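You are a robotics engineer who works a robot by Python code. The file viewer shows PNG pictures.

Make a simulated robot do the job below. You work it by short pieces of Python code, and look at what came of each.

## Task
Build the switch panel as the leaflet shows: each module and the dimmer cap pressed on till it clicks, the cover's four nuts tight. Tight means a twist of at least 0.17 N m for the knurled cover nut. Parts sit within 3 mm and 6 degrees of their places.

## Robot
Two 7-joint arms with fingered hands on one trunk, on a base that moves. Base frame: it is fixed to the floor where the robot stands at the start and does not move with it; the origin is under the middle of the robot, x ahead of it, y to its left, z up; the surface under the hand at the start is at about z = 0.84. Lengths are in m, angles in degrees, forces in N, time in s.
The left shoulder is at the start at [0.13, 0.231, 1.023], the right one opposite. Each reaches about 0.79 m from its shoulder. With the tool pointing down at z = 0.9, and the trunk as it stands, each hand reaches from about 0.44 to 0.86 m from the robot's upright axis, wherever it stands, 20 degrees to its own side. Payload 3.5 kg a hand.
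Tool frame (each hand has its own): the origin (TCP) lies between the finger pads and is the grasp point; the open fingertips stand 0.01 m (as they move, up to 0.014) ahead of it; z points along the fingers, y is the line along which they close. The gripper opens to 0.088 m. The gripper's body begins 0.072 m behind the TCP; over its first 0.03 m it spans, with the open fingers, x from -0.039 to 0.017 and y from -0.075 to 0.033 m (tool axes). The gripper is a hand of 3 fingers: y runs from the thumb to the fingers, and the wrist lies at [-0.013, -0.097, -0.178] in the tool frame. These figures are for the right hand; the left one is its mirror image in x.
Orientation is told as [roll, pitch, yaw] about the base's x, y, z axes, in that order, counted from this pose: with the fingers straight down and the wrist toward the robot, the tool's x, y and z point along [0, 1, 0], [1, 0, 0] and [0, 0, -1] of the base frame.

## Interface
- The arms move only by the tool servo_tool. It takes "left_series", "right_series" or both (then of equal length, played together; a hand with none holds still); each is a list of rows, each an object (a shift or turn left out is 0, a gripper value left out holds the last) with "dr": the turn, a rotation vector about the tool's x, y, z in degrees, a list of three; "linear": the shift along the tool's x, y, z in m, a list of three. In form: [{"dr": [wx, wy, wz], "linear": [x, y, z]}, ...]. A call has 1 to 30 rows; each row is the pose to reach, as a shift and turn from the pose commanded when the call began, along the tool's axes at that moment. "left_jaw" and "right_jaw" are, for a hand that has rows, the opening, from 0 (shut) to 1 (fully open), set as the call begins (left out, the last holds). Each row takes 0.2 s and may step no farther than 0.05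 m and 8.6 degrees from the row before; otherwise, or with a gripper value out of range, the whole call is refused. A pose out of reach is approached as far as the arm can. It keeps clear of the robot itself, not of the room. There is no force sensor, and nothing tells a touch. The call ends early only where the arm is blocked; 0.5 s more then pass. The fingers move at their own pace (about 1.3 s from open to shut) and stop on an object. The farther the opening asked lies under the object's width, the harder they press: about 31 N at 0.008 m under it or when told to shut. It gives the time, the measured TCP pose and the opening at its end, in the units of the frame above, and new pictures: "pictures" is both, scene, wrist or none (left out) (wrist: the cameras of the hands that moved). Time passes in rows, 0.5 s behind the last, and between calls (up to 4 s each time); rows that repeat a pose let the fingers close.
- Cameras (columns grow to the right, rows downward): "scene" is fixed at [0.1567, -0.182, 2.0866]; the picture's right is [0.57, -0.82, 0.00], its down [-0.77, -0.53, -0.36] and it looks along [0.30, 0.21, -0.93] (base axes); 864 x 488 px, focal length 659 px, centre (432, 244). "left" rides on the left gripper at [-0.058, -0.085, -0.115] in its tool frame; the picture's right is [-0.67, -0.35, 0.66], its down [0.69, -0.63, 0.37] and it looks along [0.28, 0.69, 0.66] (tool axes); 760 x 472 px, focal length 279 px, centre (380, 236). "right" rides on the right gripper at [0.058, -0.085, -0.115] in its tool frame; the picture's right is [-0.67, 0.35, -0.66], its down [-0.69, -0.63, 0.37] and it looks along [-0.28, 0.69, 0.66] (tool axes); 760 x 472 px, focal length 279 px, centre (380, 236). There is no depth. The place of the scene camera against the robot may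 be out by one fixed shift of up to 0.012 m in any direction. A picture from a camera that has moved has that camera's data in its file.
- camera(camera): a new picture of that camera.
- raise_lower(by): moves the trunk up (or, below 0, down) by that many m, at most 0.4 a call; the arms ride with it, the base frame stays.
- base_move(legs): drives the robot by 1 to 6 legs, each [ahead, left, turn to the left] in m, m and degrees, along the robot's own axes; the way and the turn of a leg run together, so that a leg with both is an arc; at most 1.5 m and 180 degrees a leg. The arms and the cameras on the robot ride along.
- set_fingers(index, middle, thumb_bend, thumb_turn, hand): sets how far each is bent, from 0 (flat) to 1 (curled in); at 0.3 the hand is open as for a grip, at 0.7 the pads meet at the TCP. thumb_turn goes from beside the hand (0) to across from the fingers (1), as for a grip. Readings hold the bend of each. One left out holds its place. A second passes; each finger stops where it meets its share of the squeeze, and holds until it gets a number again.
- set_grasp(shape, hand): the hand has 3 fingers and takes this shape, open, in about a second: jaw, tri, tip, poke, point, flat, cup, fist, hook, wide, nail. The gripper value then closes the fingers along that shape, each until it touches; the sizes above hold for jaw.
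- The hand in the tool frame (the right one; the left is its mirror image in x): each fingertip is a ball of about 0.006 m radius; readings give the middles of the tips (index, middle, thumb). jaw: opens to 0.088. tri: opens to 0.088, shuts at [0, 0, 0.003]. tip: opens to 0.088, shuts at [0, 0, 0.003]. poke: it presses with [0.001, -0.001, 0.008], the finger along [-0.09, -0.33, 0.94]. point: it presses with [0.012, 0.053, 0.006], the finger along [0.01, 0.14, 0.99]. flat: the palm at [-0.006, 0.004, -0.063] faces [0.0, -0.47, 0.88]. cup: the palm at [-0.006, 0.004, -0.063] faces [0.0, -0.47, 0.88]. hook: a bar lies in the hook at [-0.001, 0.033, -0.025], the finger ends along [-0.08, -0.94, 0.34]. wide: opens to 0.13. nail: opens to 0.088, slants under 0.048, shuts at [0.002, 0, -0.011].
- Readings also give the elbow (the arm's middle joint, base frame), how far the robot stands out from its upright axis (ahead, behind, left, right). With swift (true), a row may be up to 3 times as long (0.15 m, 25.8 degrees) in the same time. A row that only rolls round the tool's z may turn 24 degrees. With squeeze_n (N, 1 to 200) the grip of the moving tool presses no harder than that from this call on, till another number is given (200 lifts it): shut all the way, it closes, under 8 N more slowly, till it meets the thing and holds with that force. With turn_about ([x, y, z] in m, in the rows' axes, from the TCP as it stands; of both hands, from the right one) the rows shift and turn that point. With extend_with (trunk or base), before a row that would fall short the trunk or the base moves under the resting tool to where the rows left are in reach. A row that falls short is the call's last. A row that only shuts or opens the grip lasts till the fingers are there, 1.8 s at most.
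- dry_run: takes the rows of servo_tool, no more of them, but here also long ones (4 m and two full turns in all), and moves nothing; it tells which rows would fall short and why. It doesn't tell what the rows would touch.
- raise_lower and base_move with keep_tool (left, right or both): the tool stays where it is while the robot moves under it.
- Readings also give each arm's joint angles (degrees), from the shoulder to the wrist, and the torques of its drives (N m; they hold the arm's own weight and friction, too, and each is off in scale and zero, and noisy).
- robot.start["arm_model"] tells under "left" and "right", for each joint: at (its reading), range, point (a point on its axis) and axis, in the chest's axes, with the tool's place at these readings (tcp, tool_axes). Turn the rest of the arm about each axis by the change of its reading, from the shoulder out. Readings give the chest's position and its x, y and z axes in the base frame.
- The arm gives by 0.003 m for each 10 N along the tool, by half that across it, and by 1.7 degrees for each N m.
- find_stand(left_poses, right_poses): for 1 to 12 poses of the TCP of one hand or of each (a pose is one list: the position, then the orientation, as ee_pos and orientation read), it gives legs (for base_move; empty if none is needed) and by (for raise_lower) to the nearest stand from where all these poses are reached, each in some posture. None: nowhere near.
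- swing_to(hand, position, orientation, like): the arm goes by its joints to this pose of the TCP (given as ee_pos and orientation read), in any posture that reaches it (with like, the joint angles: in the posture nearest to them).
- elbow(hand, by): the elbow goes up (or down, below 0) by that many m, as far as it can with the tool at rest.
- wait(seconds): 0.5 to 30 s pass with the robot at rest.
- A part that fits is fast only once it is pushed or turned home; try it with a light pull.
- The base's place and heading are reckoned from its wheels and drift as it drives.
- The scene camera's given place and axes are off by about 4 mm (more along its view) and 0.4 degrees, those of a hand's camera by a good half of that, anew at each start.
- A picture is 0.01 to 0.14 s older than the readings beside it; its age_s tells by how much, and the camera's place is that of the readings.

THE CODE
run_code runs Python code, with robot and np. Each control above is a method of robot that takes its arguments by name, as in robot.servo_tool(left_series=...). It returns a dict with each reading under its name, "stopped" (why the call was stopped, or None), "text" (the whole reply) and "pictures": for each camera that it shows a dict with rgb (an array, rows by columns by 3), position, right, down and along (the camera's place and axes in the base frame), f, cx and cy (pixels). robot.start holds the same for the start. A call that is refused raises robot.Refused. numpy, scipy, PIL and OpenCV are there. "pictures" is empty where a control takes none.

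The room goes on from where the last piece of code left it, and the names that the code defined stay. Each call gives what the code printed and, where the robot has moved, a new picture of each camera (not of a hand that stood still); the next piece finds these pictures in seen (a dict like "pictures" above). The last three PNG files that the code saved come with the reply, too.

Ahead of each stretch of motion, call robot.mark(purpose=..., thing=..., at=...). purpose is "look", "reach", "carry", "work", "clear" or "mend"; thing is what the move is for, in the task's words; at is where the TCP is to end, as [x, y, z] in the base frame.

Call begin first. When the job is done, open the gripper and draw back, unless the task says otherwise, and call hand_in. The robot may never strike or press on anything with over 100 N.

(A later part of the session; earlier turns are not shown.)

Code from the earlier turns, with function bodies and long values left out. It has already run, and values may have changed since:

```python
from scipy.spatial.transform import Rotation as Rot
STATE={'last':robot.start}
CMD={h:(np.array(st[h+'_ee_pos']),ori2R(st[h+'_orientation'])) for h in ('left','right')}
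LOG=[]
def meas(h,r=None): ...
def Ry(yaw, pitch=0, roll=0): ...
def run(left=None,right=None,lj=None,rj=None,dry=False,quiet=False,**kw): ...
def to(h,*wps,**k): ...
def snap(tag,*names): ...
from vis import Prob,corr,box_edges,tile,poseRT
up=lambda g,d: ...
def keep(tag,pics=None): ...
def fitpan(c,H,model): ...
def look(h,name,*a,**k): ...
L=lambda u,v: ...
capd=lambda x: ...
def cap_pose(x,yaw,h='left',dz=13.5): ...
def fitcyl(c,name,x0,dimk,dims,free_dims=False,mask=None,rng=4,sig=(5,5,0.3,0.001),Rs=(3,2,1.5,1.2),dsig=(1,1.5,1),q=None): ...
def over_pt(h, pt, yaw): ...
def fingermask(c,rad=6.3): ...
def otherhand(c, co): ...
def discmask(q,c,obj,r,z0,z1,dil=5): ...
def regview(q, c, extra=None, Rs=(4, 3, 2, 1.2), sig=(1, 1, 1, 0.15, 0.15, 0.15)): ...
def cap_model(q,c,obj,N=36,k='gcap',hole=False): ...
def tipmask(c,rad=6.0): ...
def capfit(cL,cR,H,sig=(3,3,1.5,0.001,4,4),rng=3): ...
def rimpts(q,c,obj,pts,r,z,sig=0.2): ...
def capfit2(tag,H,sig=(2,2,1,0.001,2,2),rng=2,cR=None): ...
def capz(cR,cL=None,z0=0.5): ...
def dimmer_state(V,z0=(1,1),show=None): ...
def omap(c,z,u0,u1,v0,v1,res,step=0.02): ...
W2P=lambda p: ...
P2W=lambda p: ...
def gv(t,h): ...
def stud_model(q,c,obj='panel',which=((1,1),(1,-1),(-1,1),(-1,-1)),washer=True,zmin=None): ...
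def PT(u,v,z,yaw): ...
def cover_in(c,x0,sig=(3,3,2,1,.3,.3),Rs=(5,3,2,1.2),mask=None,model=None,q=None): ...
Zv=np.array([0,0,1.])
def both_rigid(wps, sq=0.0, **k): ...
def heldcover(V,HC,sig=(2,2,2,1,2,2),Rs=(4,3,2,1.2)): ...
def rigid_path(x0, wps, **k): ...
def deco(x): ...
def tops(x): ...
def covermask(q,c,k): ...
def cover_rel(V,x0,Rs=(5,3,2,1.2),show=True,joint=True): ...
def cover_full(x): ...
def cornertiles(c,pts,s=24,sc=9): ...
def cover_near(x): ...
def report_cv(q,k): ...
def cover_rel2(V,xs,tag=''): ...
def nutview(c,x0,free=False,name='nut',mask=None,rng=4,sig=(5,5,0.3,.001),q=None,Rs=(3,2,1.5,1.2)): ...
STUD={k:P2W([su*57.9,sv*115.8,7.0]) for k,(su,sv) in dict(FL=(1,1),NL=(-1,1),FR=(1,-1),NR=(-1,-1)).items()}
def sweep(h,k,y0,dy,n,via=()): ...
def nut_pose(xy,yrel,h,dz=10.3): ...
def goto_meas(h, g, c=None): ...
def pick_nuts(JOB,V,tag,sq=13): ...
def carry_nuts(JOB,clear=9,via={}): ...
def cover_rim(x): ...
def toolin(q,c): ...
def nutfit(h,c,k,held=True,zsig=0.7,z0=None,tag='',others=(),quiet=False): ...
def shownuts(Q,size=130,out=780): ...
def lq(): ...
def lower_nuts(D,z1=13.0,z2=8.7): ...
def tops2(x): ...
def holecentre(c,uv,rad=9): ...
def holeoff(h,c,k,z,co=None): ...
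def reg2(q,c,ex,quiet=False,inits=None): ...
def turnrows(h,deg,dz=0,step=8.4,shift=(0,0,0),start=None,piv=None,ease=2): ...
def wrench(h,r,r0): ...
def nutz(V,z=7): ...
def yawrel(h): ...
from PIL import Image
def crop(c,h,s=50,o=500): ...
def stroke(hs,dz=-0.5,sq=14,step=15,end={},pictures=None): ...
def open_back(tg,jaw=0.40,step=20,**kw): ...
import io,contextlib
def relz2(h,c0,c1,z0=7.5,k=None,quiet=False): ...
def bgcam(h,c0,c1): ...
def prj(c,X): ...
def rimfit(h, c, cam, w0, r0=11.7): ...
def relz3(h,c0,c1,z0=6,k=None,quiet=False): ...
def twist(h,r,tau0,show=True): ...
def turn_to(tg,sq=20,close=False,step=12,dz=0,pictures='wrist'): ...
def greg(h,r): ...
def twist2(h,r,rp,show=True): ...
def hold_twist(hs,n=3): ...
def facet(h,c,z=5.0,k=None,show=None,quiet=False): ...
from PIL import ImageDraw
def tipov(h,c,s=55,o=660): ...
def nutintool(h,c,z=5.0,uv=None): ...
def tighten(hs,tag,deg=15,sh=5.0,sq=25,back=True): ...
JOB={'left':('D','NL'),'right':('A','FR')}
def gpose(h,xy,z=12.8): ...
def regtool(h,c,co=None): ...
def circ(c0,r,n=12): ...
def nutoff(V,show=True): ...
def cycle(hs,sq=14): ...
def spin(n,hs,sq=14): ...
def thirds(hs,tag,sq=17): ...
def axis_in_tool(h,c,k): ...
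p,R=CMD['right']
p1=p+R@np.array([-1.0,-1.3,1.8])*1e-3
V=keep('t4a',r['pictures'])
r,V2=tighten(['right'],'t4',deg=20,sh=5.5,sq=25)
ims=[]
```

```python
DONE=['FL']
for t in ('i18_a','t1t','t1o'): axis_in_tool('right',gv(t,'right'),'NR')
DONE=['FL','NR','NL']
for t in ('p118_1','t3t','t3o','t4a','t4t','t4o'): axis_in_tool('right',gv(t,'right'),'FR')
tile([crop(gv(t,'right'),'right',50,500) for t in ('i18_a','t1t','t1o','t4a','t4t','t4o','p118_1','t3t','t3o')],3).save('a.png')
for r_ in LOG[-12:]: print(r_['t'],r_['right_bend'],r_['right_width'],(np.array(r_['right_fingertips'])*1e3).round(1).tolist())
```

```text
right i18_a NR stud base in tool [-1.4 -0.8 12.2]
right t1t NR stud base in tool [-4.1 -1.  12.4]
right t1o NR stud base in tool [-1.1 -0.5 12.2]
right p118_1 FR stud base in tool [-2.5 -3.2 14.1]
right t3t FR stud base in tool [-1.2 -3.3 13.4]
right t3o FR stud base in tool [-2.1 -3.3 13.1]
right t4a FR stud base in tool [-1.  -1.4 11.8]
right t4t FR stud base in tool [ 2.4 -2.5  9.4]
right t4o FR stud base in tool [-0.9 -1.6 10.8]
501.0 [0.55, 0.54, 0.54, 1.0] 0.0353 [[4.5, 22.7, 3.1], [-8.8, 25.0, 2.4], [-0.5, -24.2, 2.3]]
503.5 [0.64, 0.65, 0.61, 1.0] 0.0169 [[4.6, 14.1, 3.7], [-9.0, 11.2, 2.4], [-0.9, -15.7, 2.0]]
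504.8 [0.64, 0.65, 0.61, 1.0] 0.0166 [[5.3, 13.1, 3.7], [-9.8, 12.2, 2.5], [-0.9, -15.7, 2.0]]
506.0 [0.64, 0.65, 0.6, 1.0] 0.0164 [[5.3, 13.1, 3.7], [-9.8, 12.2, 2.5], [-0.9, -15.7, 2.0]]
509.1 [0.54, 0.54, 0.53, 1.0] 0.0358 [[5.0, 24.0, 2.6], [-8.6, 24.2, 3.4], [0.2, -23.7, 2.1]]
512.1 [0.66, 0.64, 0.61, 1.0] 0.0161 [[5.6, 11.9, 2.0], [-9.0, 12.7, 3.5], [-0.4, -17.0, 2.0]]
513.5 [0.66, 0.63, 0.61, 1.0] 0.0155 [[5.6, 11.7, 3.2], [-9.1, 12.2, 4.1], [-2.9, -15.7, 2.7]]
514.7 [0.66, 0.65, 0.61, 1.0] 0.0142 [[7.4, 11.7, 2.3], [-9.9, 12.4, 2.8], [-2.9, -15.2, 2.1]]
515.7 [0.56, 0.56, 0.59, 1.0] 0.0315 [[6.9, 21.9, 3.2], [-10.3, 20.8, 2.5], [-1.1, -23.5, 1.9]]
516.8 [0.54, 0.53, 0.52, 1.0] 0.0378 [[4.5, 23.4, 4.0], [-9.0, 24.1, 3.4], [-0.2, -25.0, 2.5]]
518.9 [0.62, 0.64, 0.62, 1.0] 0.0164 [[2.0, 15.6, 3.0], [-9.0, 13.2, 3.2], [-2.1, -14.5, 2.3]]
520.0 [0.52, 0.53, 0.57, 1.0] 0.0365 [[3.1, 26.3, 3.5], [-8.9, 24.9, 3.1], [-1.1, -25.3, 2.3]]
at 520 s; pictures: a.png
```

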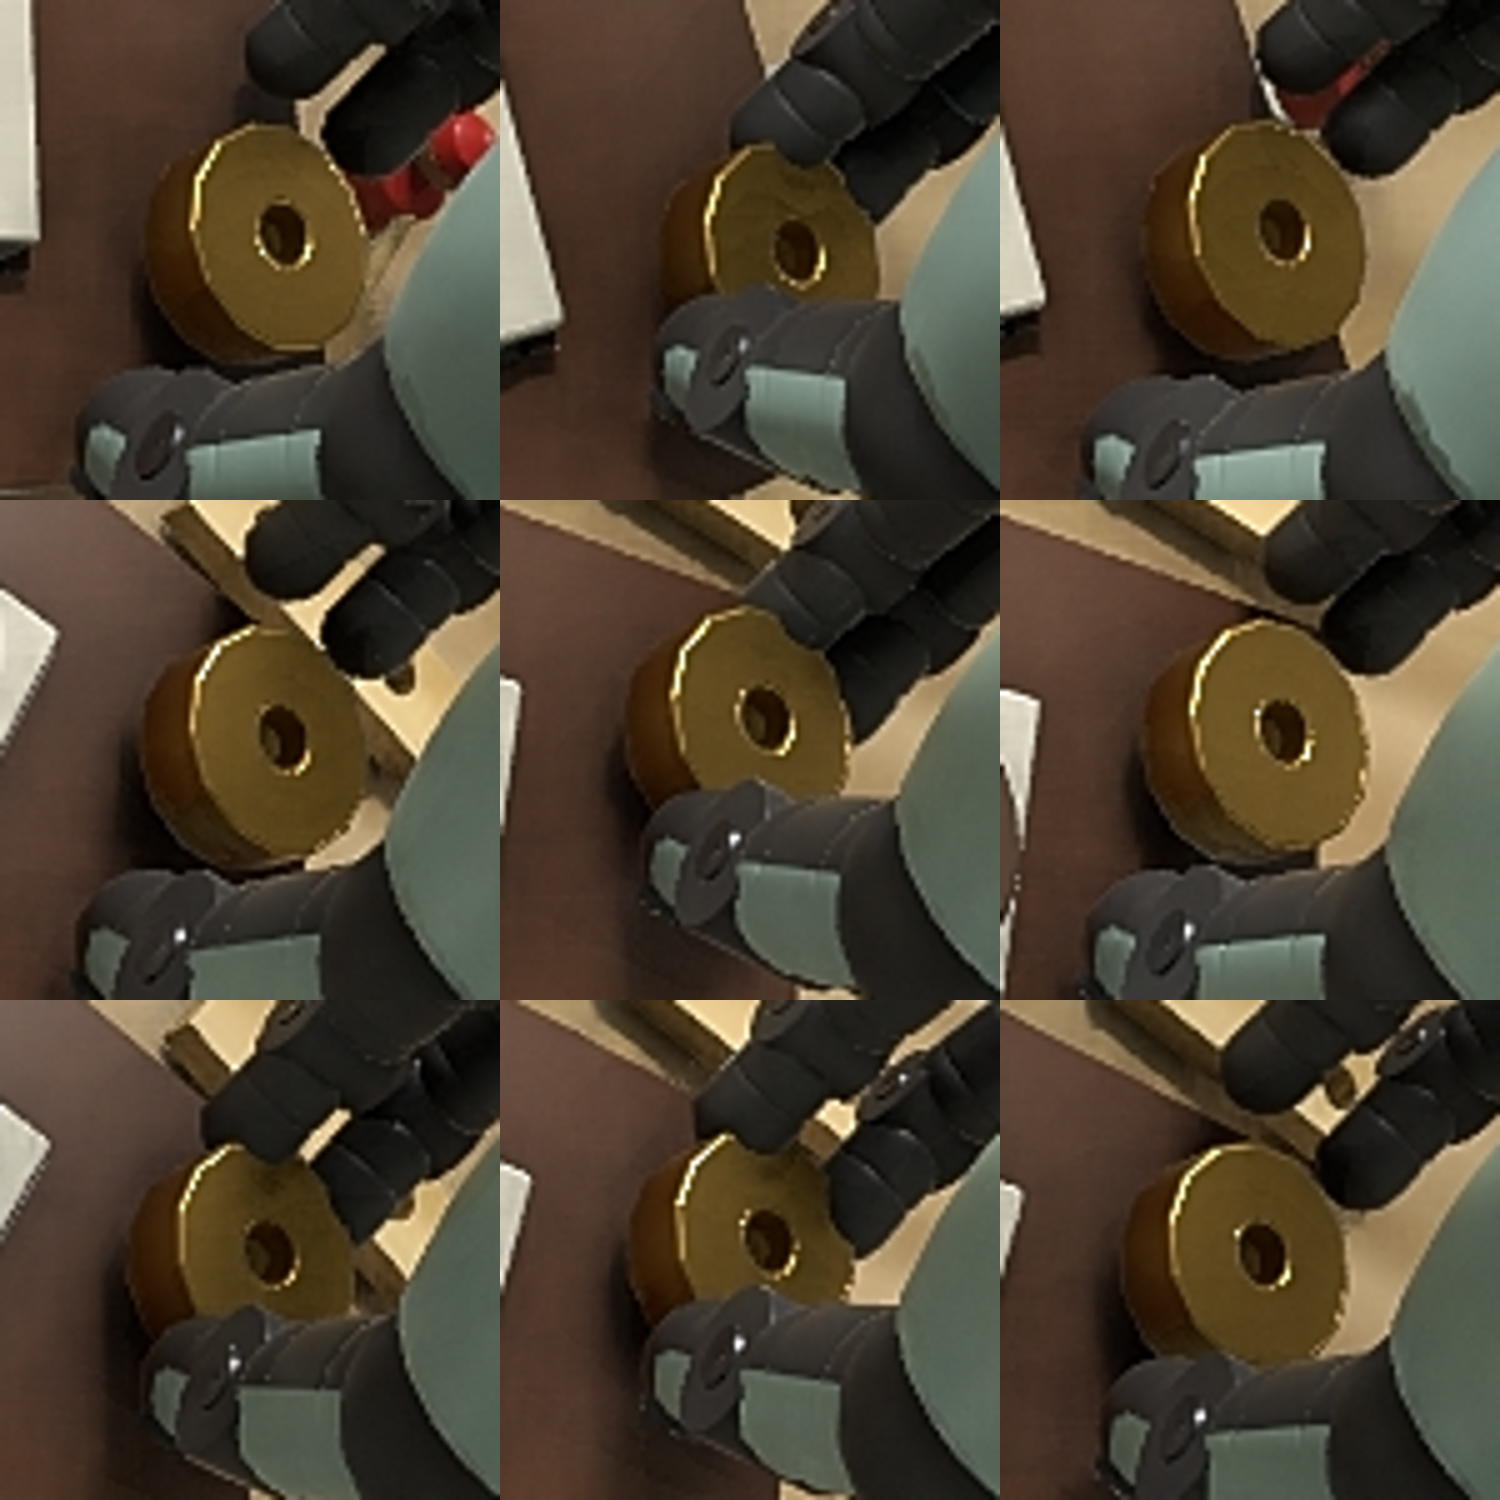

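```python
p,R=CMD['right'];p1=p+R@np.array([1.9,-1.2,-1.2])*1e-3
r=run(right=turnrows('right',14,piv=np.zeros(3),step=8,shift=p1-p),pictures='wrist');V=keep('t5a',r['pictures'])
A=axis_in_tool('right',V['right'],'FR');facet('right',V['right'],uv=(373,293));crop(V['right'],'right').save('a.png')
```

```text
right t 521.0 pos [ 0.5616 -0.1367  0.9134] ori [-0.3, 0.0, 9.2] w 0.038 err mm [ 0.2  0.2 -1.7] q [140.3, 79.4, -118.3, 112.2, 95.5, -69.2, 95.4]
right joints allow a turn about the tool's z of: [90.0, -120.0]
right t5a FR stud base in tool [-3.6 -0.3 14.5]
right t5a hand yaw 9.2 facet phase 14.6 (in hand 5.3) amp 0.14 r 11.96 used 220
at 521 s; pictures: scene, right, a.png
```

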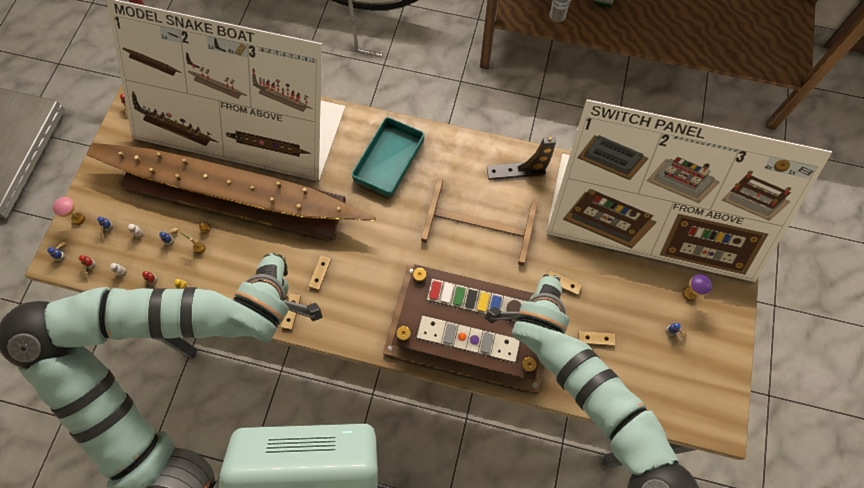

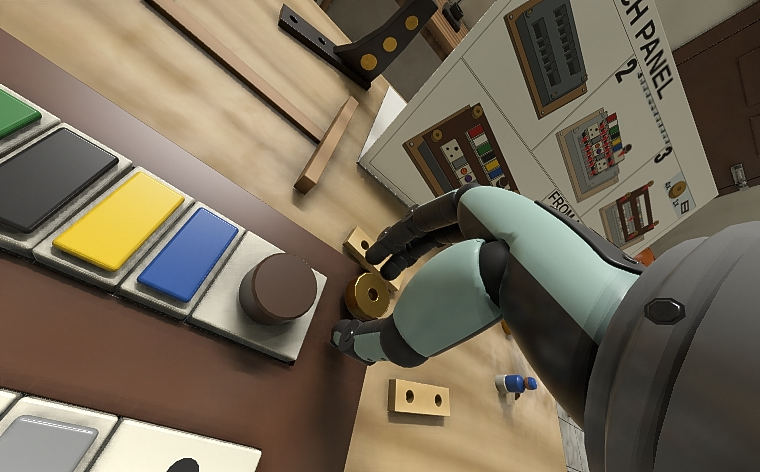

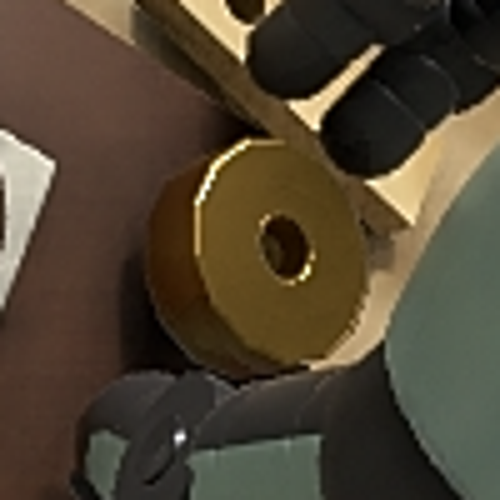

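```python
def tighten(hs,tag,deg=15,sh=5.0,sq=25,dy=0.0,dz=0.0,uv=None):
    C0={h:CMD[h] for h in hs};a={}
    for h in hs:
        p,R=C0[h];Rm=Rot.from_euler('z',-deg*0.7,degrees=True).as_matrix()@R
        a[h]=[C0[h]]+[(p+Rm@np.array([-sh,dy,dz])*1e-3*s,Rot.from_euler('z',-deg*s,degrees=True).as_matrix()@R) for s in (0.3,0.7,1.0)];a[h[0]+'j']=0
    robot.mark(purpose='work',thing='cover nut',at=a[h][-1][0].tolist())
    with contextlib.redirect_stdout(io.StringIO()):
        r=run(**a,squeeze_n=sq,pictures='wrist');yc={h:yawrel(h)+21 for h in hs};pc={h:CMD[h] for h in hs};V1=keep(tag+'t',r['pictures'])
        a={}
        for h in hs:
            R=CMD[h][1];a[h]=[((CMD[h][0]+C0[h][0])/2,R),(C0[h][0],R),(C0[h][0],R)];a[h[0]+'j']=0.42
        r2=run(**a,pictures='wrist')
    V2=keep(tag+'o',r2['pictures']) if len(r2['pictures'])>=len(hs) else snap(tag+'o',*hs)
    for h in hs:
        w=twist2(h,r,r);T_=np.array(r[h+'_fingertips'])*1e3
        print('  tips',T_.round(1).tolist(),'yaw lag %.1f'%(r[h+'_orientation'][2]-yc[h]),'err tool',(pc[h][1].T@(np.array(r[h+'_ee_pos'])-pc[h][0])*1e3).round(1))
    tile([crop(v[h],h,45,450) for v in (V1,V2) for h in hs]).save('a.png');return r,V2
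r,V2=tighten(['right'],'t5',deg=15,sh=5,sq=25,dy=-1.5,dz=0.3)
ims=[]
for t in ('t5a','t5t','t5o'): facet('right',gv(t,'right'),show=ims,uv=(373,294))
tile(ims,1).save('b.png')
```

```text
right t 523.5 F tool [-11.7  -3.5  -2.9] M [-0.06 -0.04 -0.31] +-0.05 tips x [7.3, -9.1, -2.7] dtau [-1.25  2.56 -2.45 -0.14  0.27 -2.02 -0.14]
  tips [[7.3, 12.7, 2.6], [-9.1, 17.2, 3.1], [-2.7, -12.5, 0.4]] yaw lag 0.6 err tool [6.5 0.6 2.4]
right t5a hand yaw 9.2 facet phase 14.5 (in hand 5.3) amp 0.14 r 11.96 used 220
right t5t hand yaw -5.4 facet phase 13.3 (in hand 18.7) amp 0.14 r 12.23 used 123
right t5o hand yaw -5.9 facet phase 13.3 (in hand 19.2) amp 0.13 r 12.17 used 239
at 525 s; pictures: scene, right, a.png, b.png
```

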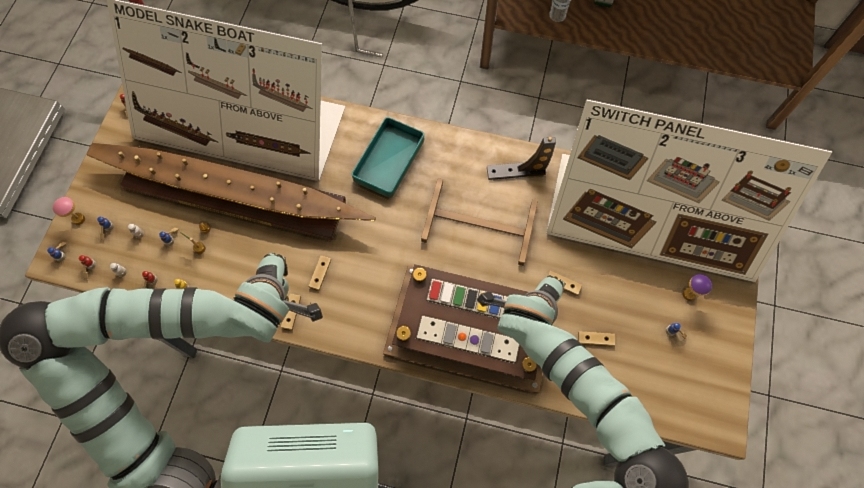

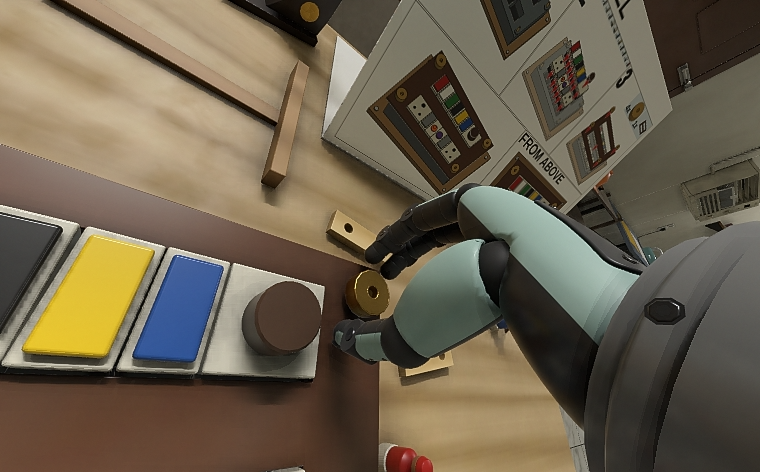

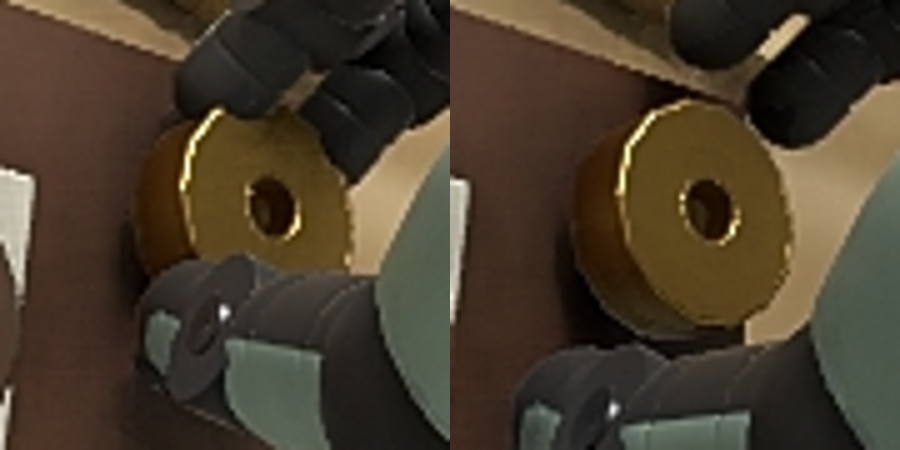

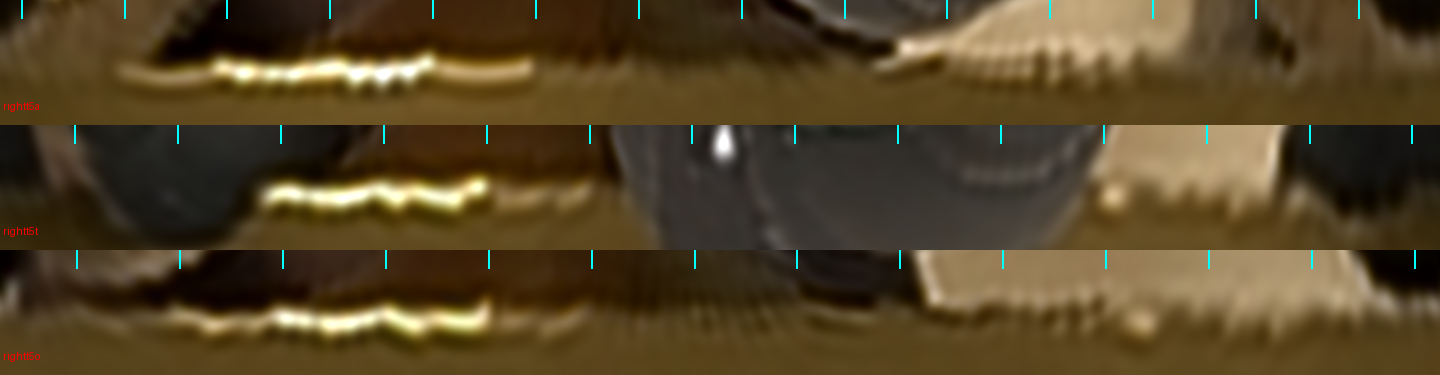

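```python
def over(k,yaw,z=14.5):
    R=Ry(21+yaw,0,0);return STUD[k]+Zv*z*1e-3-R@np.array([-2.8,-0.8,0])*1e-3,R
g=over('FL',15);p,R=CMD['right']
aR=to('right',(np.r_[p[:2],0.955],None),(np.r_[g[0][:2],0.955],g[1]),up(g,0.02),g,v=0.04,acc=0.012,vend=0.006,blend=0.025)
rr=run(right=aR+turnrows('right',-15,start=g,piv=np.zeros(3)),dry=True)
if 'every row' in rr['text']:
    robot.mark(purpose='reach',thing='cover nut',at=g[0].tolist())
    r=run(right=aR,pictures='wrist');V=keep('t6a',r['pictures']);JOB['right']=('C','FL');DONE=['FR','NR','NL']
    A=axis_in_tool('right',V['right'],'FL');crop(V['right'],'right').save('a.png');print((CMD['right'][1].T@(STUD['FL']-meas('right')[0])*1e3).round(1))
```

```text
16 rows; every row is in reach
right fingertips at the last pose, as now bent (base frame): [[0.501, 0.093, 0.911], [0.506, 0.079, 0.91], [0.457, 0.069, 0.912]]
right t 528.2 pos [0.4797 0.0789 0.9143] ori [0.0, 0.2, 36.0] w 0.0372 err mm [ 1.1  0.2 -0.8] q [136.2, 50.8, -104.1, 102.1, 98.8, -63.6, 88.6]
right joints allow a turn about the tool's z of: [90.0, -120.0]
right t6a FL stud base in tool [-0.3 -3.6 12.7]
[-2.3 -1.8 13.7]
at 528 s; pictures: scene, right, a.png
```

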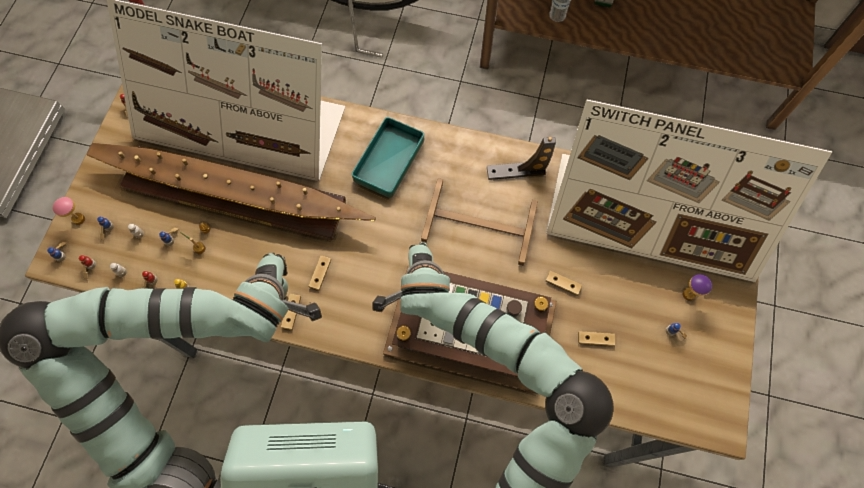

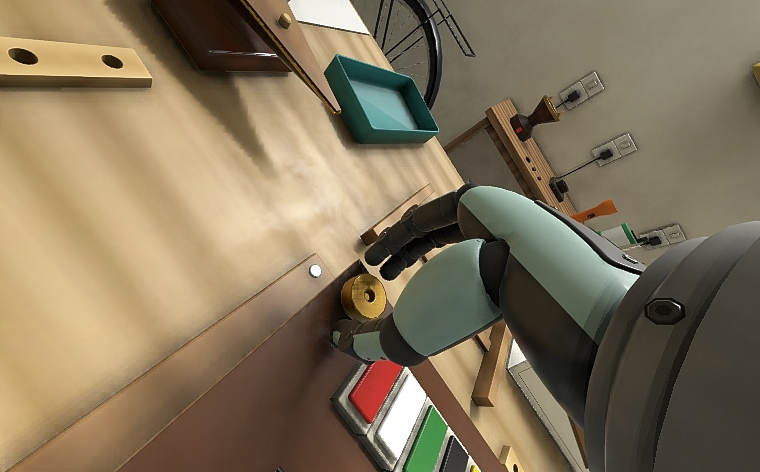

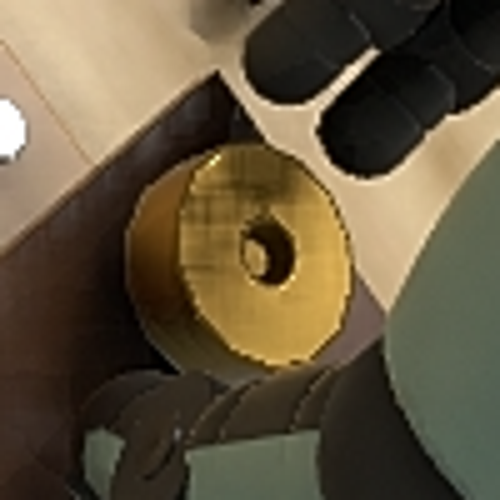

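```python
p,R=CMD['right'];r=run(right=[(p+R@np.array([1.4,-1.9,0.8])*1e-3,R)]);V=snap('t6b','right')
A=axis_in_tool('right',V['right'],'FL');hc=holecentre(V['right'],(373,294));print(np.round(hc,1))
if abs(hc[0]-373)<2 and abs(hc[1]-294)<2.2:
    r,V2=tighten(['right'],'t6',deg=15,sh=5,sq=25,dy=-1.2,dz=0.3)
    ims=[]
    for t in ('t6b','t6t','t6o'): facet('right',gv(t,'right'),show=ims,uv=(373,294))
    tile(ims,1).save('b.png')
else: crop(V['right'],'right').save('a.png')
```

```text
right t 528.7 pos [0.4776 0.0787 0.914 ] ori [0.0, 0.1, 36.0] w 0.0372 err mm [ 1.4 -0.  -0.3] q [136.3, 50.8, -104.1, 102.6, 98.6, -63.7, 89.2]
right joints allow a turn about the tool's z of: [90.0, -120.0]
right t6b FL stud base in tool [-1.9 -1.7 12.6]
[373.5 294.    8.6  13.1]
right t 531.1 F tool [-14.9  -5.6  -1.2] M [-0.06 -0.01 -0.3 ] +-0.05 tips x [2.4, -8.9, -0.9] dtau [-2.4   3.76 -4.04  0.26  0.55 -2.58 -0.28]
  tips [[2.4, 12.9, 3.1], [-8.9, 16.5, 2.5], [-0.9, -12.4, 2.1]] yaw lag 0.8 err tool [6.8 1.3 0.1]
right t6b hand yaw 35.9 facet phase 14.5 (in hand 4.3) amp 0.11 r 11.89 used 230
right t6t hand yaw 21.7 facet phase 2.8 (in hand 6.9) amp 0.20 r 12.04 used 152
right t6o hand yaw 21.1 facet phase 15.4 (in hand 20.1) amp 0.09 r 12.09 used 217
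at 532 s; pictures: scene, right, a.png, b.png
```

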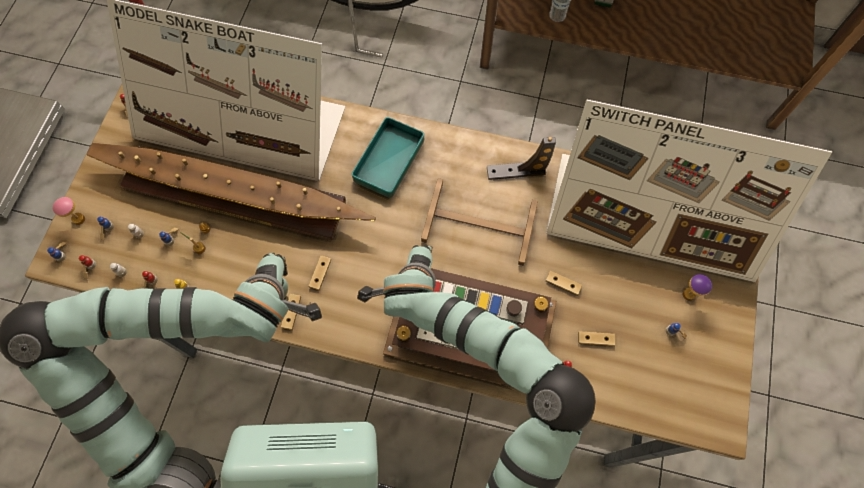

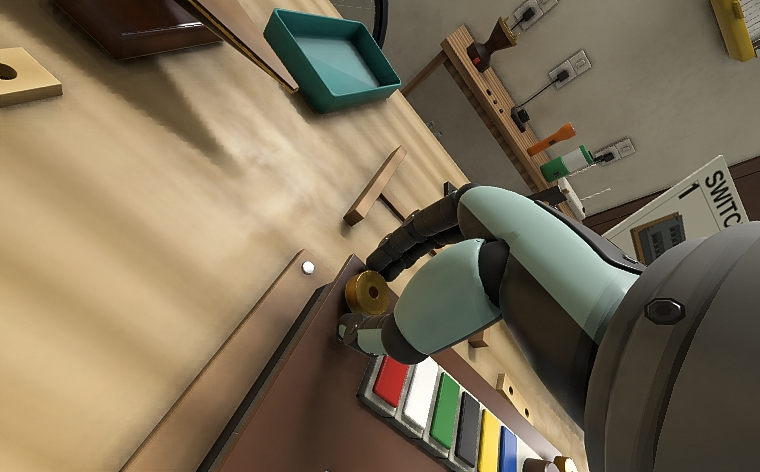

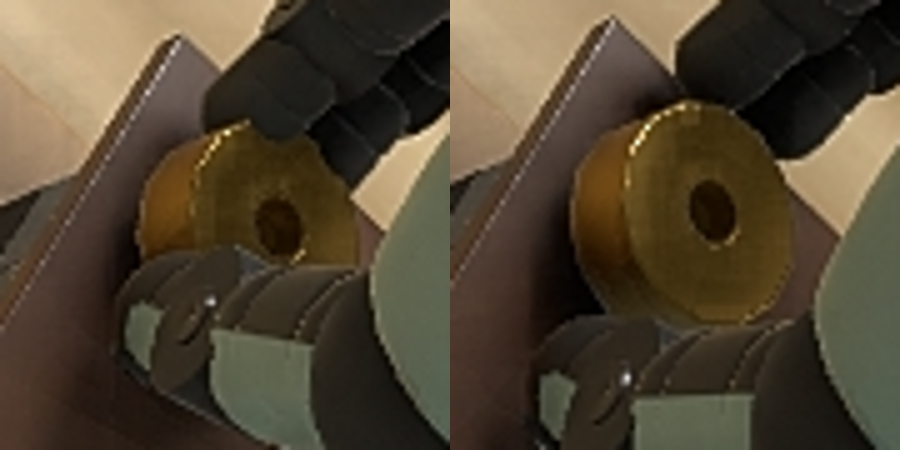

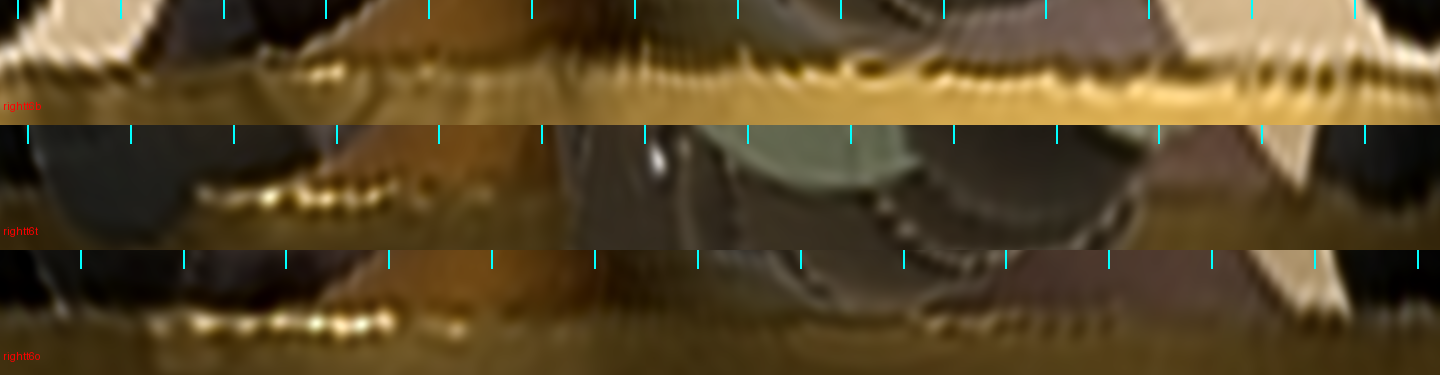

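```python
print(STATE['last']['right_fingertips'],STATE['last']['right_width'])
g=over('NL',25,14.0);g=(g[0]+g[1]@np.array([1.0,-1.4,0])*1e-3,g[1]);p,R=CMD['right']
aR=to('right',(np.r_[p[:2],0.948],None),(np.r_[g[0][:2],0.948],g[1]),up(g,0.02),g,v=0.035,acc=0.011,vend=0.006,blend=0.02)
rr=run(right=aR+turnrows('right',-15,start=g,piv=np.zeros(3)),dry=True)
if 'every row' in rr['text']:
    robot.mark(purpose='reach',thing='cover nut',at=g[0].tolist())
    r=run(right=aR,rj=0.43,pictures='wrist');V=keep('t7a',r['pictures']);JOB['right']=('D','NL');DONE=['FR','NR','FL']
    A=axis_in_tool('right',V['right'],'NL');crop(V['right'],'right').save('a.png');print((CMD['right'][1].T@(STUD['NL']-meas('right')[0])*1e3).round(1),np.round(holecentre(V['right'],(372,294)),1))
```

```text
[[0.002, 0.0235, 0.0023], [-0.009, 0.0241, 0.0034], [-0.0006, -0.0228, 0.0022]] 0.0329
13 rows; every row is in reach
right fingertips at the last pose, as now bent (base frame): [[0.388, 0.05, 0.91], [0.395, 0.041, 0.909], [0.351, 0.024, 0.911]]
right t 534.5 pos [0.3683 0.0368 0.9139] ori [-0.1, -0.1, 45.8] w 0.0381 err mm [ 0.   0.1 -0.7] q [140.2, 58.4, -101.9, 127.6, 93.0, -65.1, 100.0]
right joints allow a turn about the tool's z of: [80.0, -110.0]
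right t7a NL stud base in tool [-3.  -1.4 14. ]
[-3.9  0.5 13.3] [372.6 294.9   9.9  13.5]
at 534 s; pictures: scene, right, a.png
```

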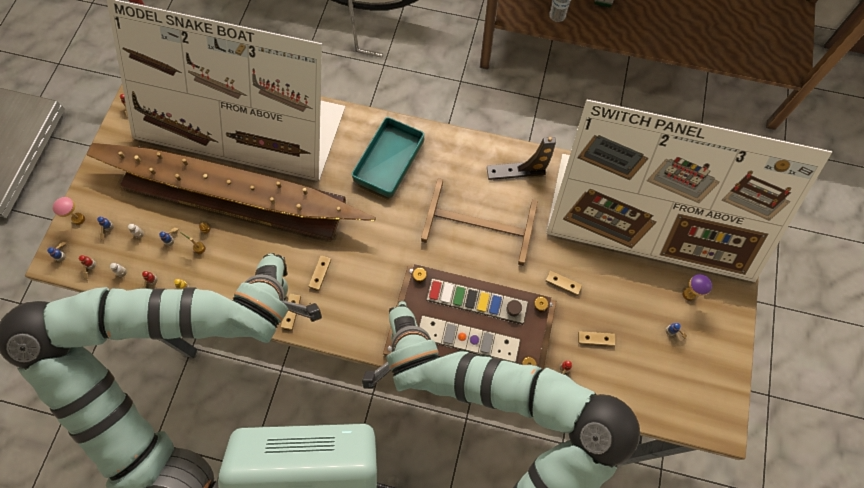

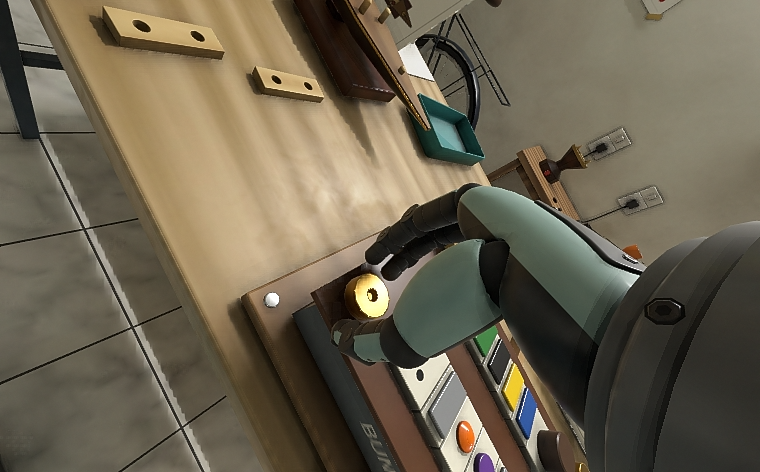

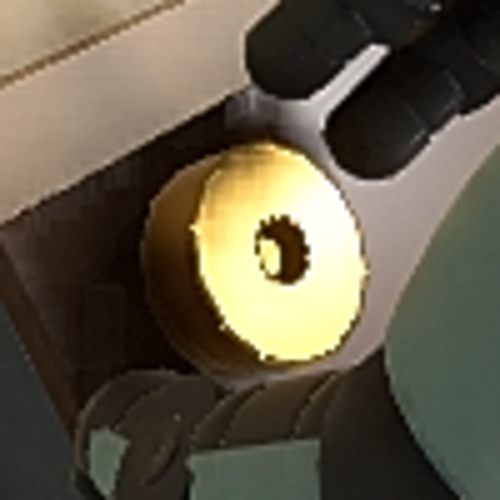

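```python
r,V2=tighten(['right'],'t7',deg=15,sh=5,sq=25,dy=-1.4,dz=0.7)
ims=[]
for t in ('t7a','t7t','t7o'): facet('right',gv(t,'right'),show=ims,uv=(373,294))
tile(ims,1).save('b.png')
```

```text
right t 536.8 F tool [-13.   -3.4  -0.8] M [ 0.02 -0.06 -0.26] +-0.05 tips x [5.7, -9.9, -2.4] dtau [-2.46  3.06 -3.03  0.77  0.64 -2.06 -0.21]
  tips [[5.7, 11.1, 4.1], [-9.9, 13.3, 3.9], [-2.4, -13.8, 1.6]] yaw lag 0.3 err tool [5.7 1.7 0. ]
right t7a hand yaw 45.8 facet phase 9.0 (in hand 14.6) amp 0.11 r 11.52 used 231
right t7t hand yaw 31.2 facet phase 7.8 (in hand 2.3) amp 0.21 r 11.90 used 169
right t7o hand yaw 30.9 facet phase 8.0 (in hand 2.8) amp 0.11 r 11.84 used 235
at 538 s; pictures: scene, right, a.png, b.png
```

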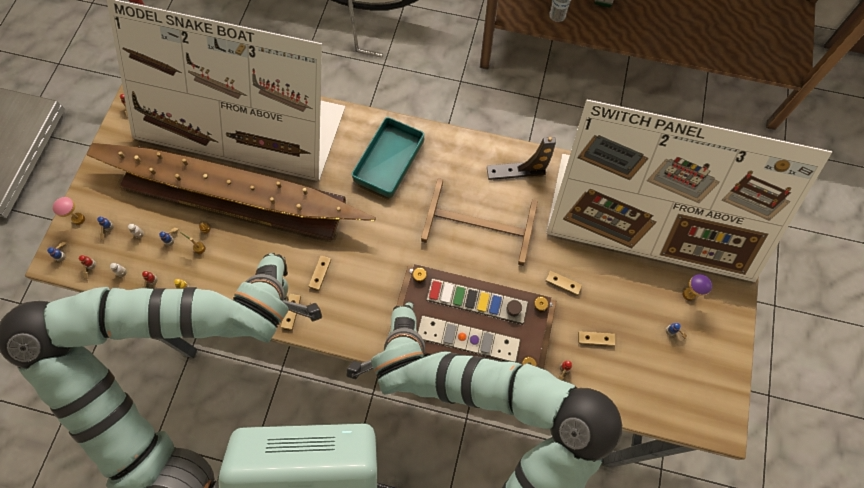

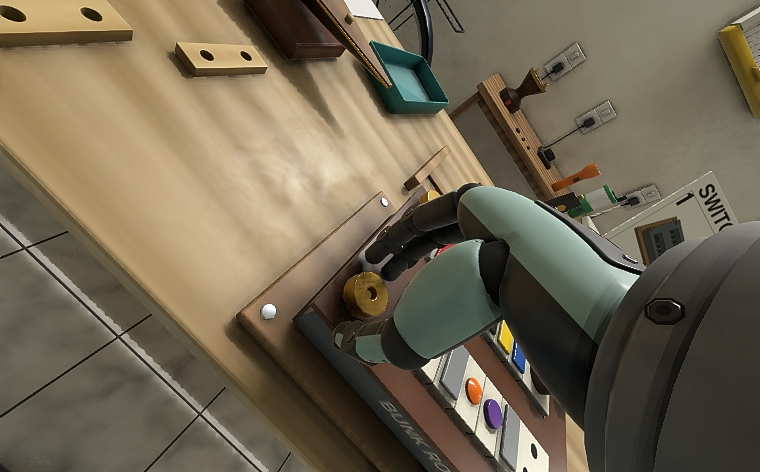

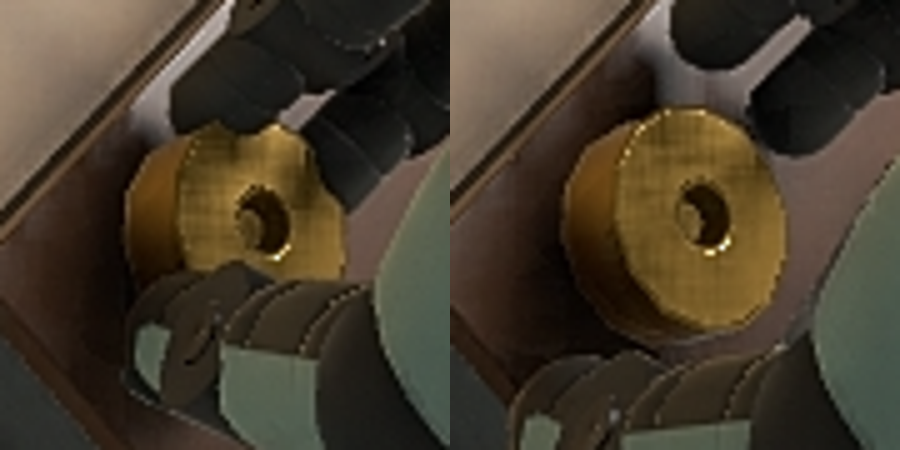

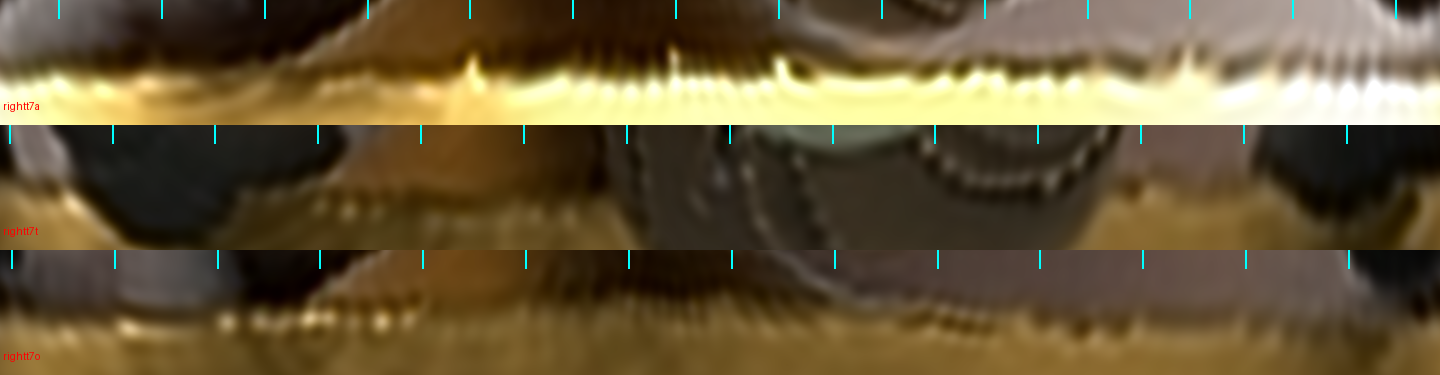

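```python
p,R=CMD['right'];REST_R=PT(-40,-270,1.03,35)
aR=to('right',(np.r_[p[:2],0.985],None),REST_R,v=0.045,acc=0.013,vend=0.012,blend=0.04)
rr=run(right=aR,dry=True)
if 'every row' in rr['text']:
    robot.mark(purpose='clear',thing='switch panel',at=REST_R[0].tolist())
    r=run(left=[CMD['left']],right=aR,lj=1,rj=1,squeeze_n=200)
    V=snap('final','scene','left','right')
    s=V['scene']['rgb'];Image.fromarray(s[200:410,370:790]).resize((1680,840),Image.LANCZOS).save('a.png')
    s0=robot.start['pictures']['scene']['rgb'];Image.fromarray(np.vstack([s0,s])).save('b.png')
```

```text
14 rows; every row is in reach
right fingertips at the last pose, as now bent (base frame): [[0.538, -0.296, 1.026], [0.55, -0.304, 1.026], [0.514, -0.342, 1.027]]
left t 541.3 pos [0.304  0.2372 0.9986] ori [0.0, -0.1, 46.3] w 0.0805 err mm [ 1.9 -0.1 -1.4] q [153.6, 77.0, -106.2, 127.7, 123.1, -104.4, 134.7]
right t 541.3 pos [ 0.5288 -0.3209  1.0271] ori [0.0, -0.1, 56.0] w 0.0824 err mm [ 2.4 -1.6 -2.9] q [133.8, 112.5, -94.0, 98.0, 146.6, -87.8, 4.7]
left joints allow a turn about the tool's z of: [120.0, -50.0]
right joints allow a turn about the tool's z of: [130.0, -20.0]
at 542 s; pictures: scene, right, left, a.png, b.png
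```

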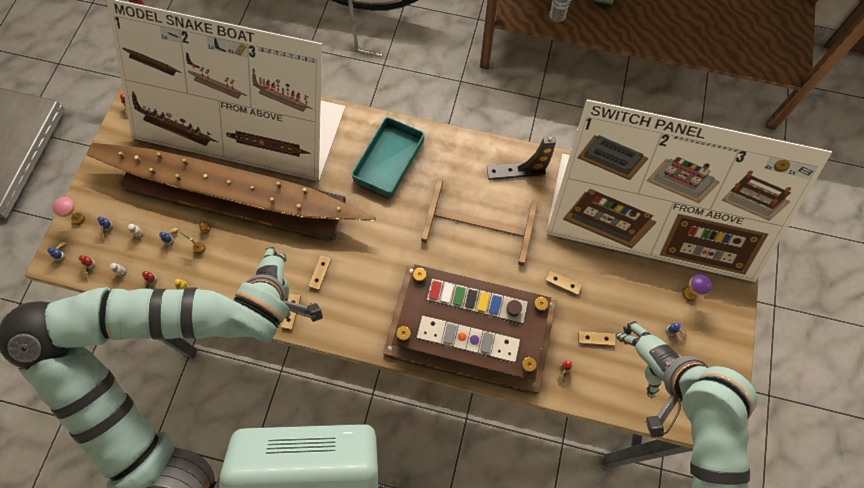

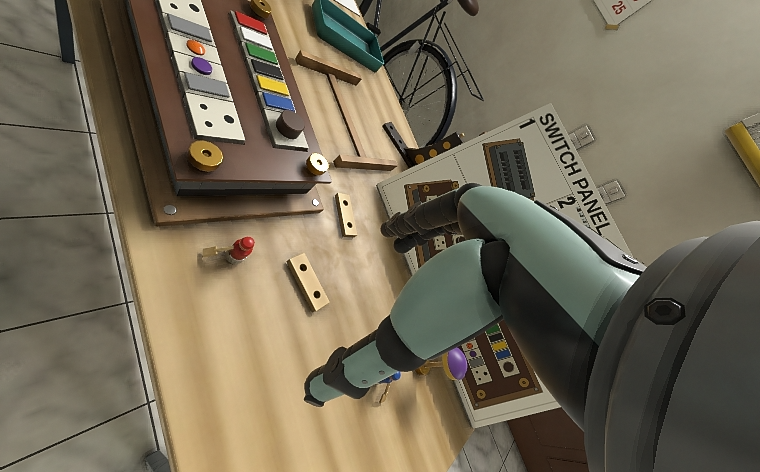

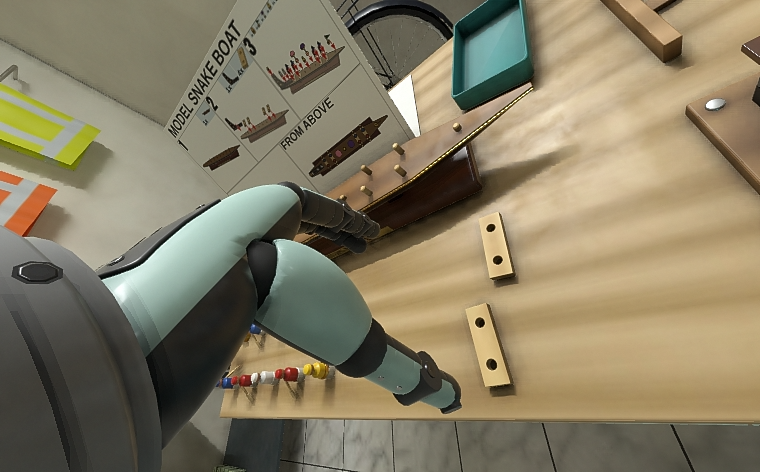

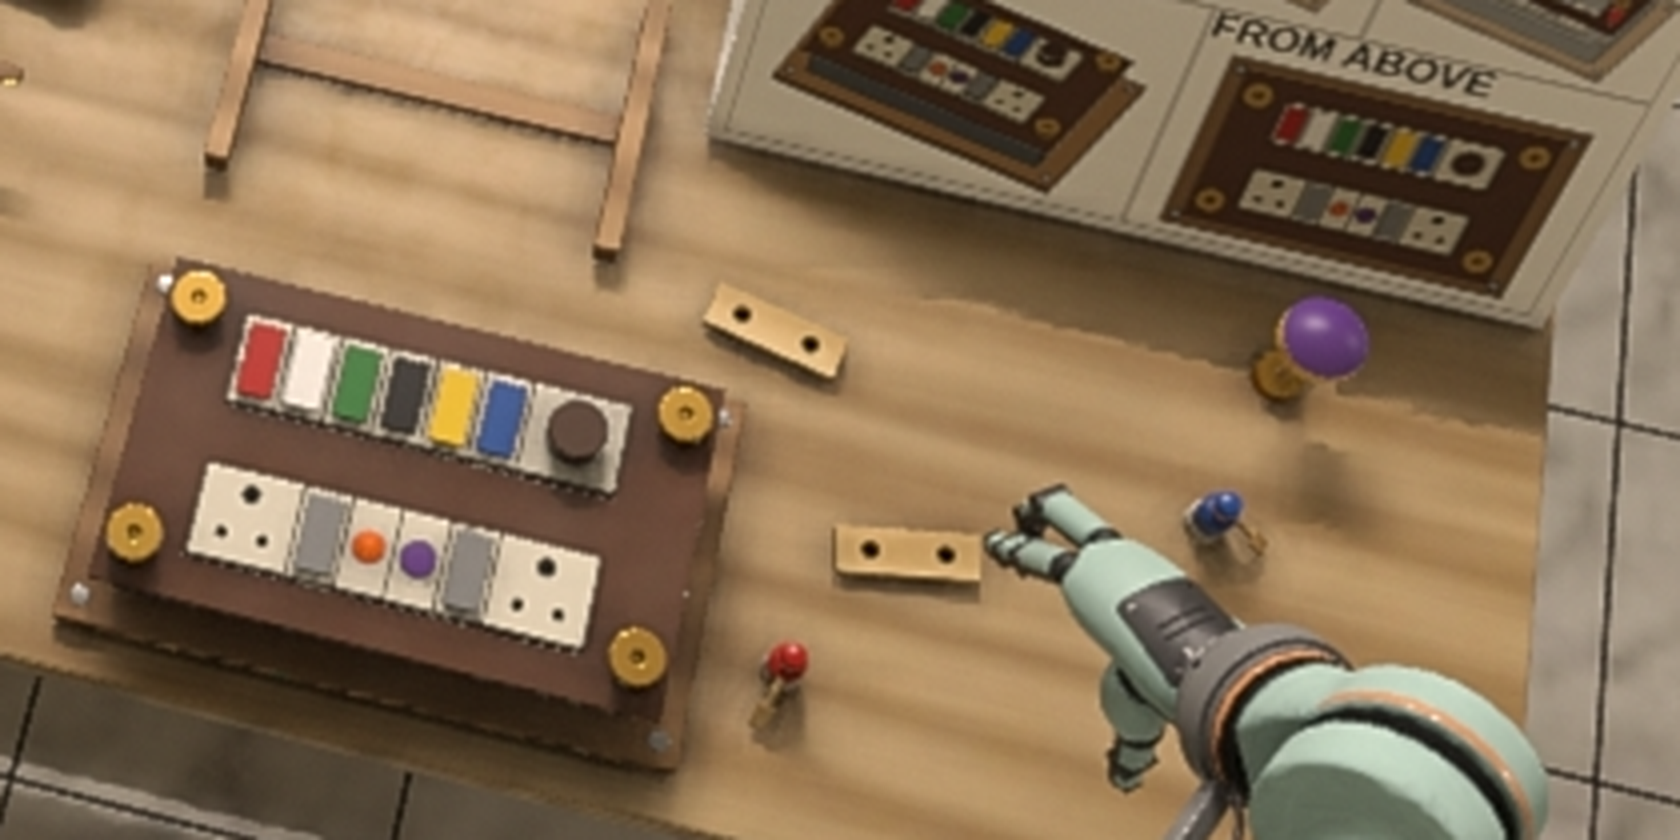

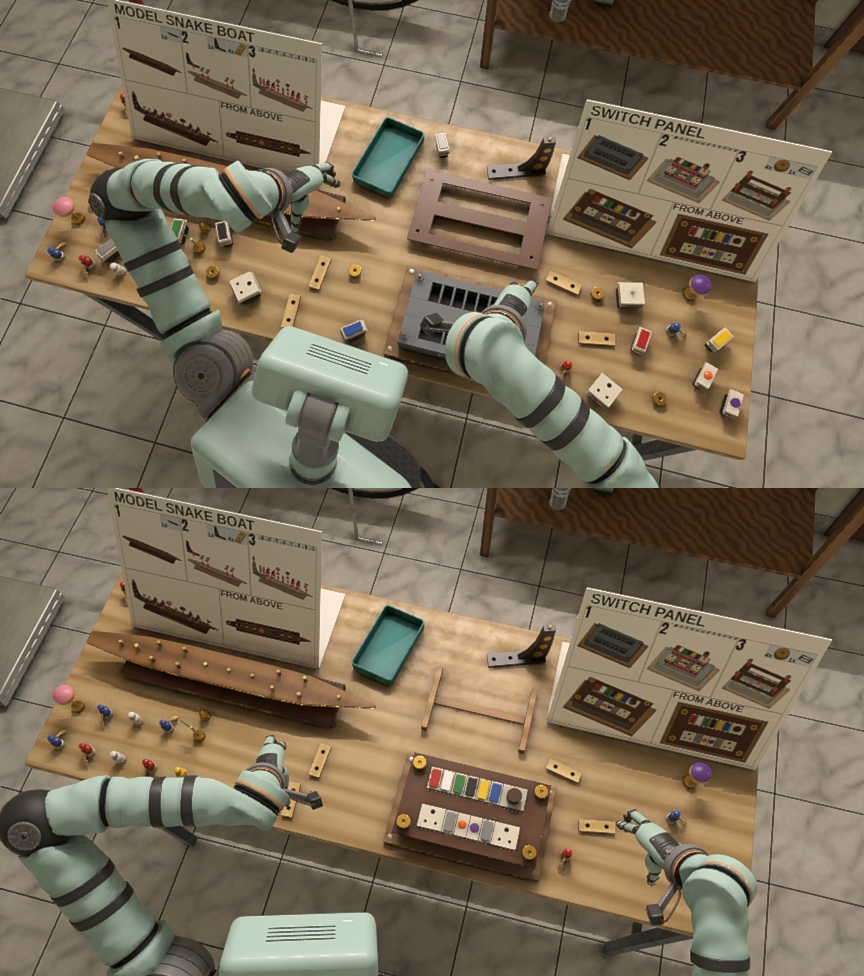

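```python
DONE=['FL','NL','FR','NR'];ims=[]
for c,box in ((V['right'],(120,0,360,200)),(gv('b117','left'),(420,60,760,400)),(gv('t5o','right'),(0,180,400,400))):
    try:
        q,cc,(p2,R2),its=regtool(c['name'],c);q.items=its;q.report([]) ;im=q.draw(c,box,800/(box[2]-box[0]));d=ImageDraw.Draw(im);k=800/(box[2]-box[0])
        for kk in STUD:
            th=np.radians(np.arange(0,360,15));X=STUD[kk]+np.c_[0.012*np.cos(th),0.012*np.sin(th),0*th+0.0145]
            if ((X-cc['position'])@cc['along']).min()>0.02:
                for u,v in (prj(cc,X)-box[:2])*k: d.ellipse([u-1.5,v-1.5,u+1.5,v+1.5],fill=(255,0,0))
        ims.append(im)
    except Exception as e: print('ERR',e)
tile(ims).save('a.png')
```

```text
right final panel n 429 med 0.22
   right final cv n 140 med 0.15
   left b117 panel n 582 med 0.35
   left b117 cv n 78 med 0.17
   right t5o panel n 266 med 0.41
   right t5o cv n 57 med 0.1
at 542 s; pictures: a.png
```

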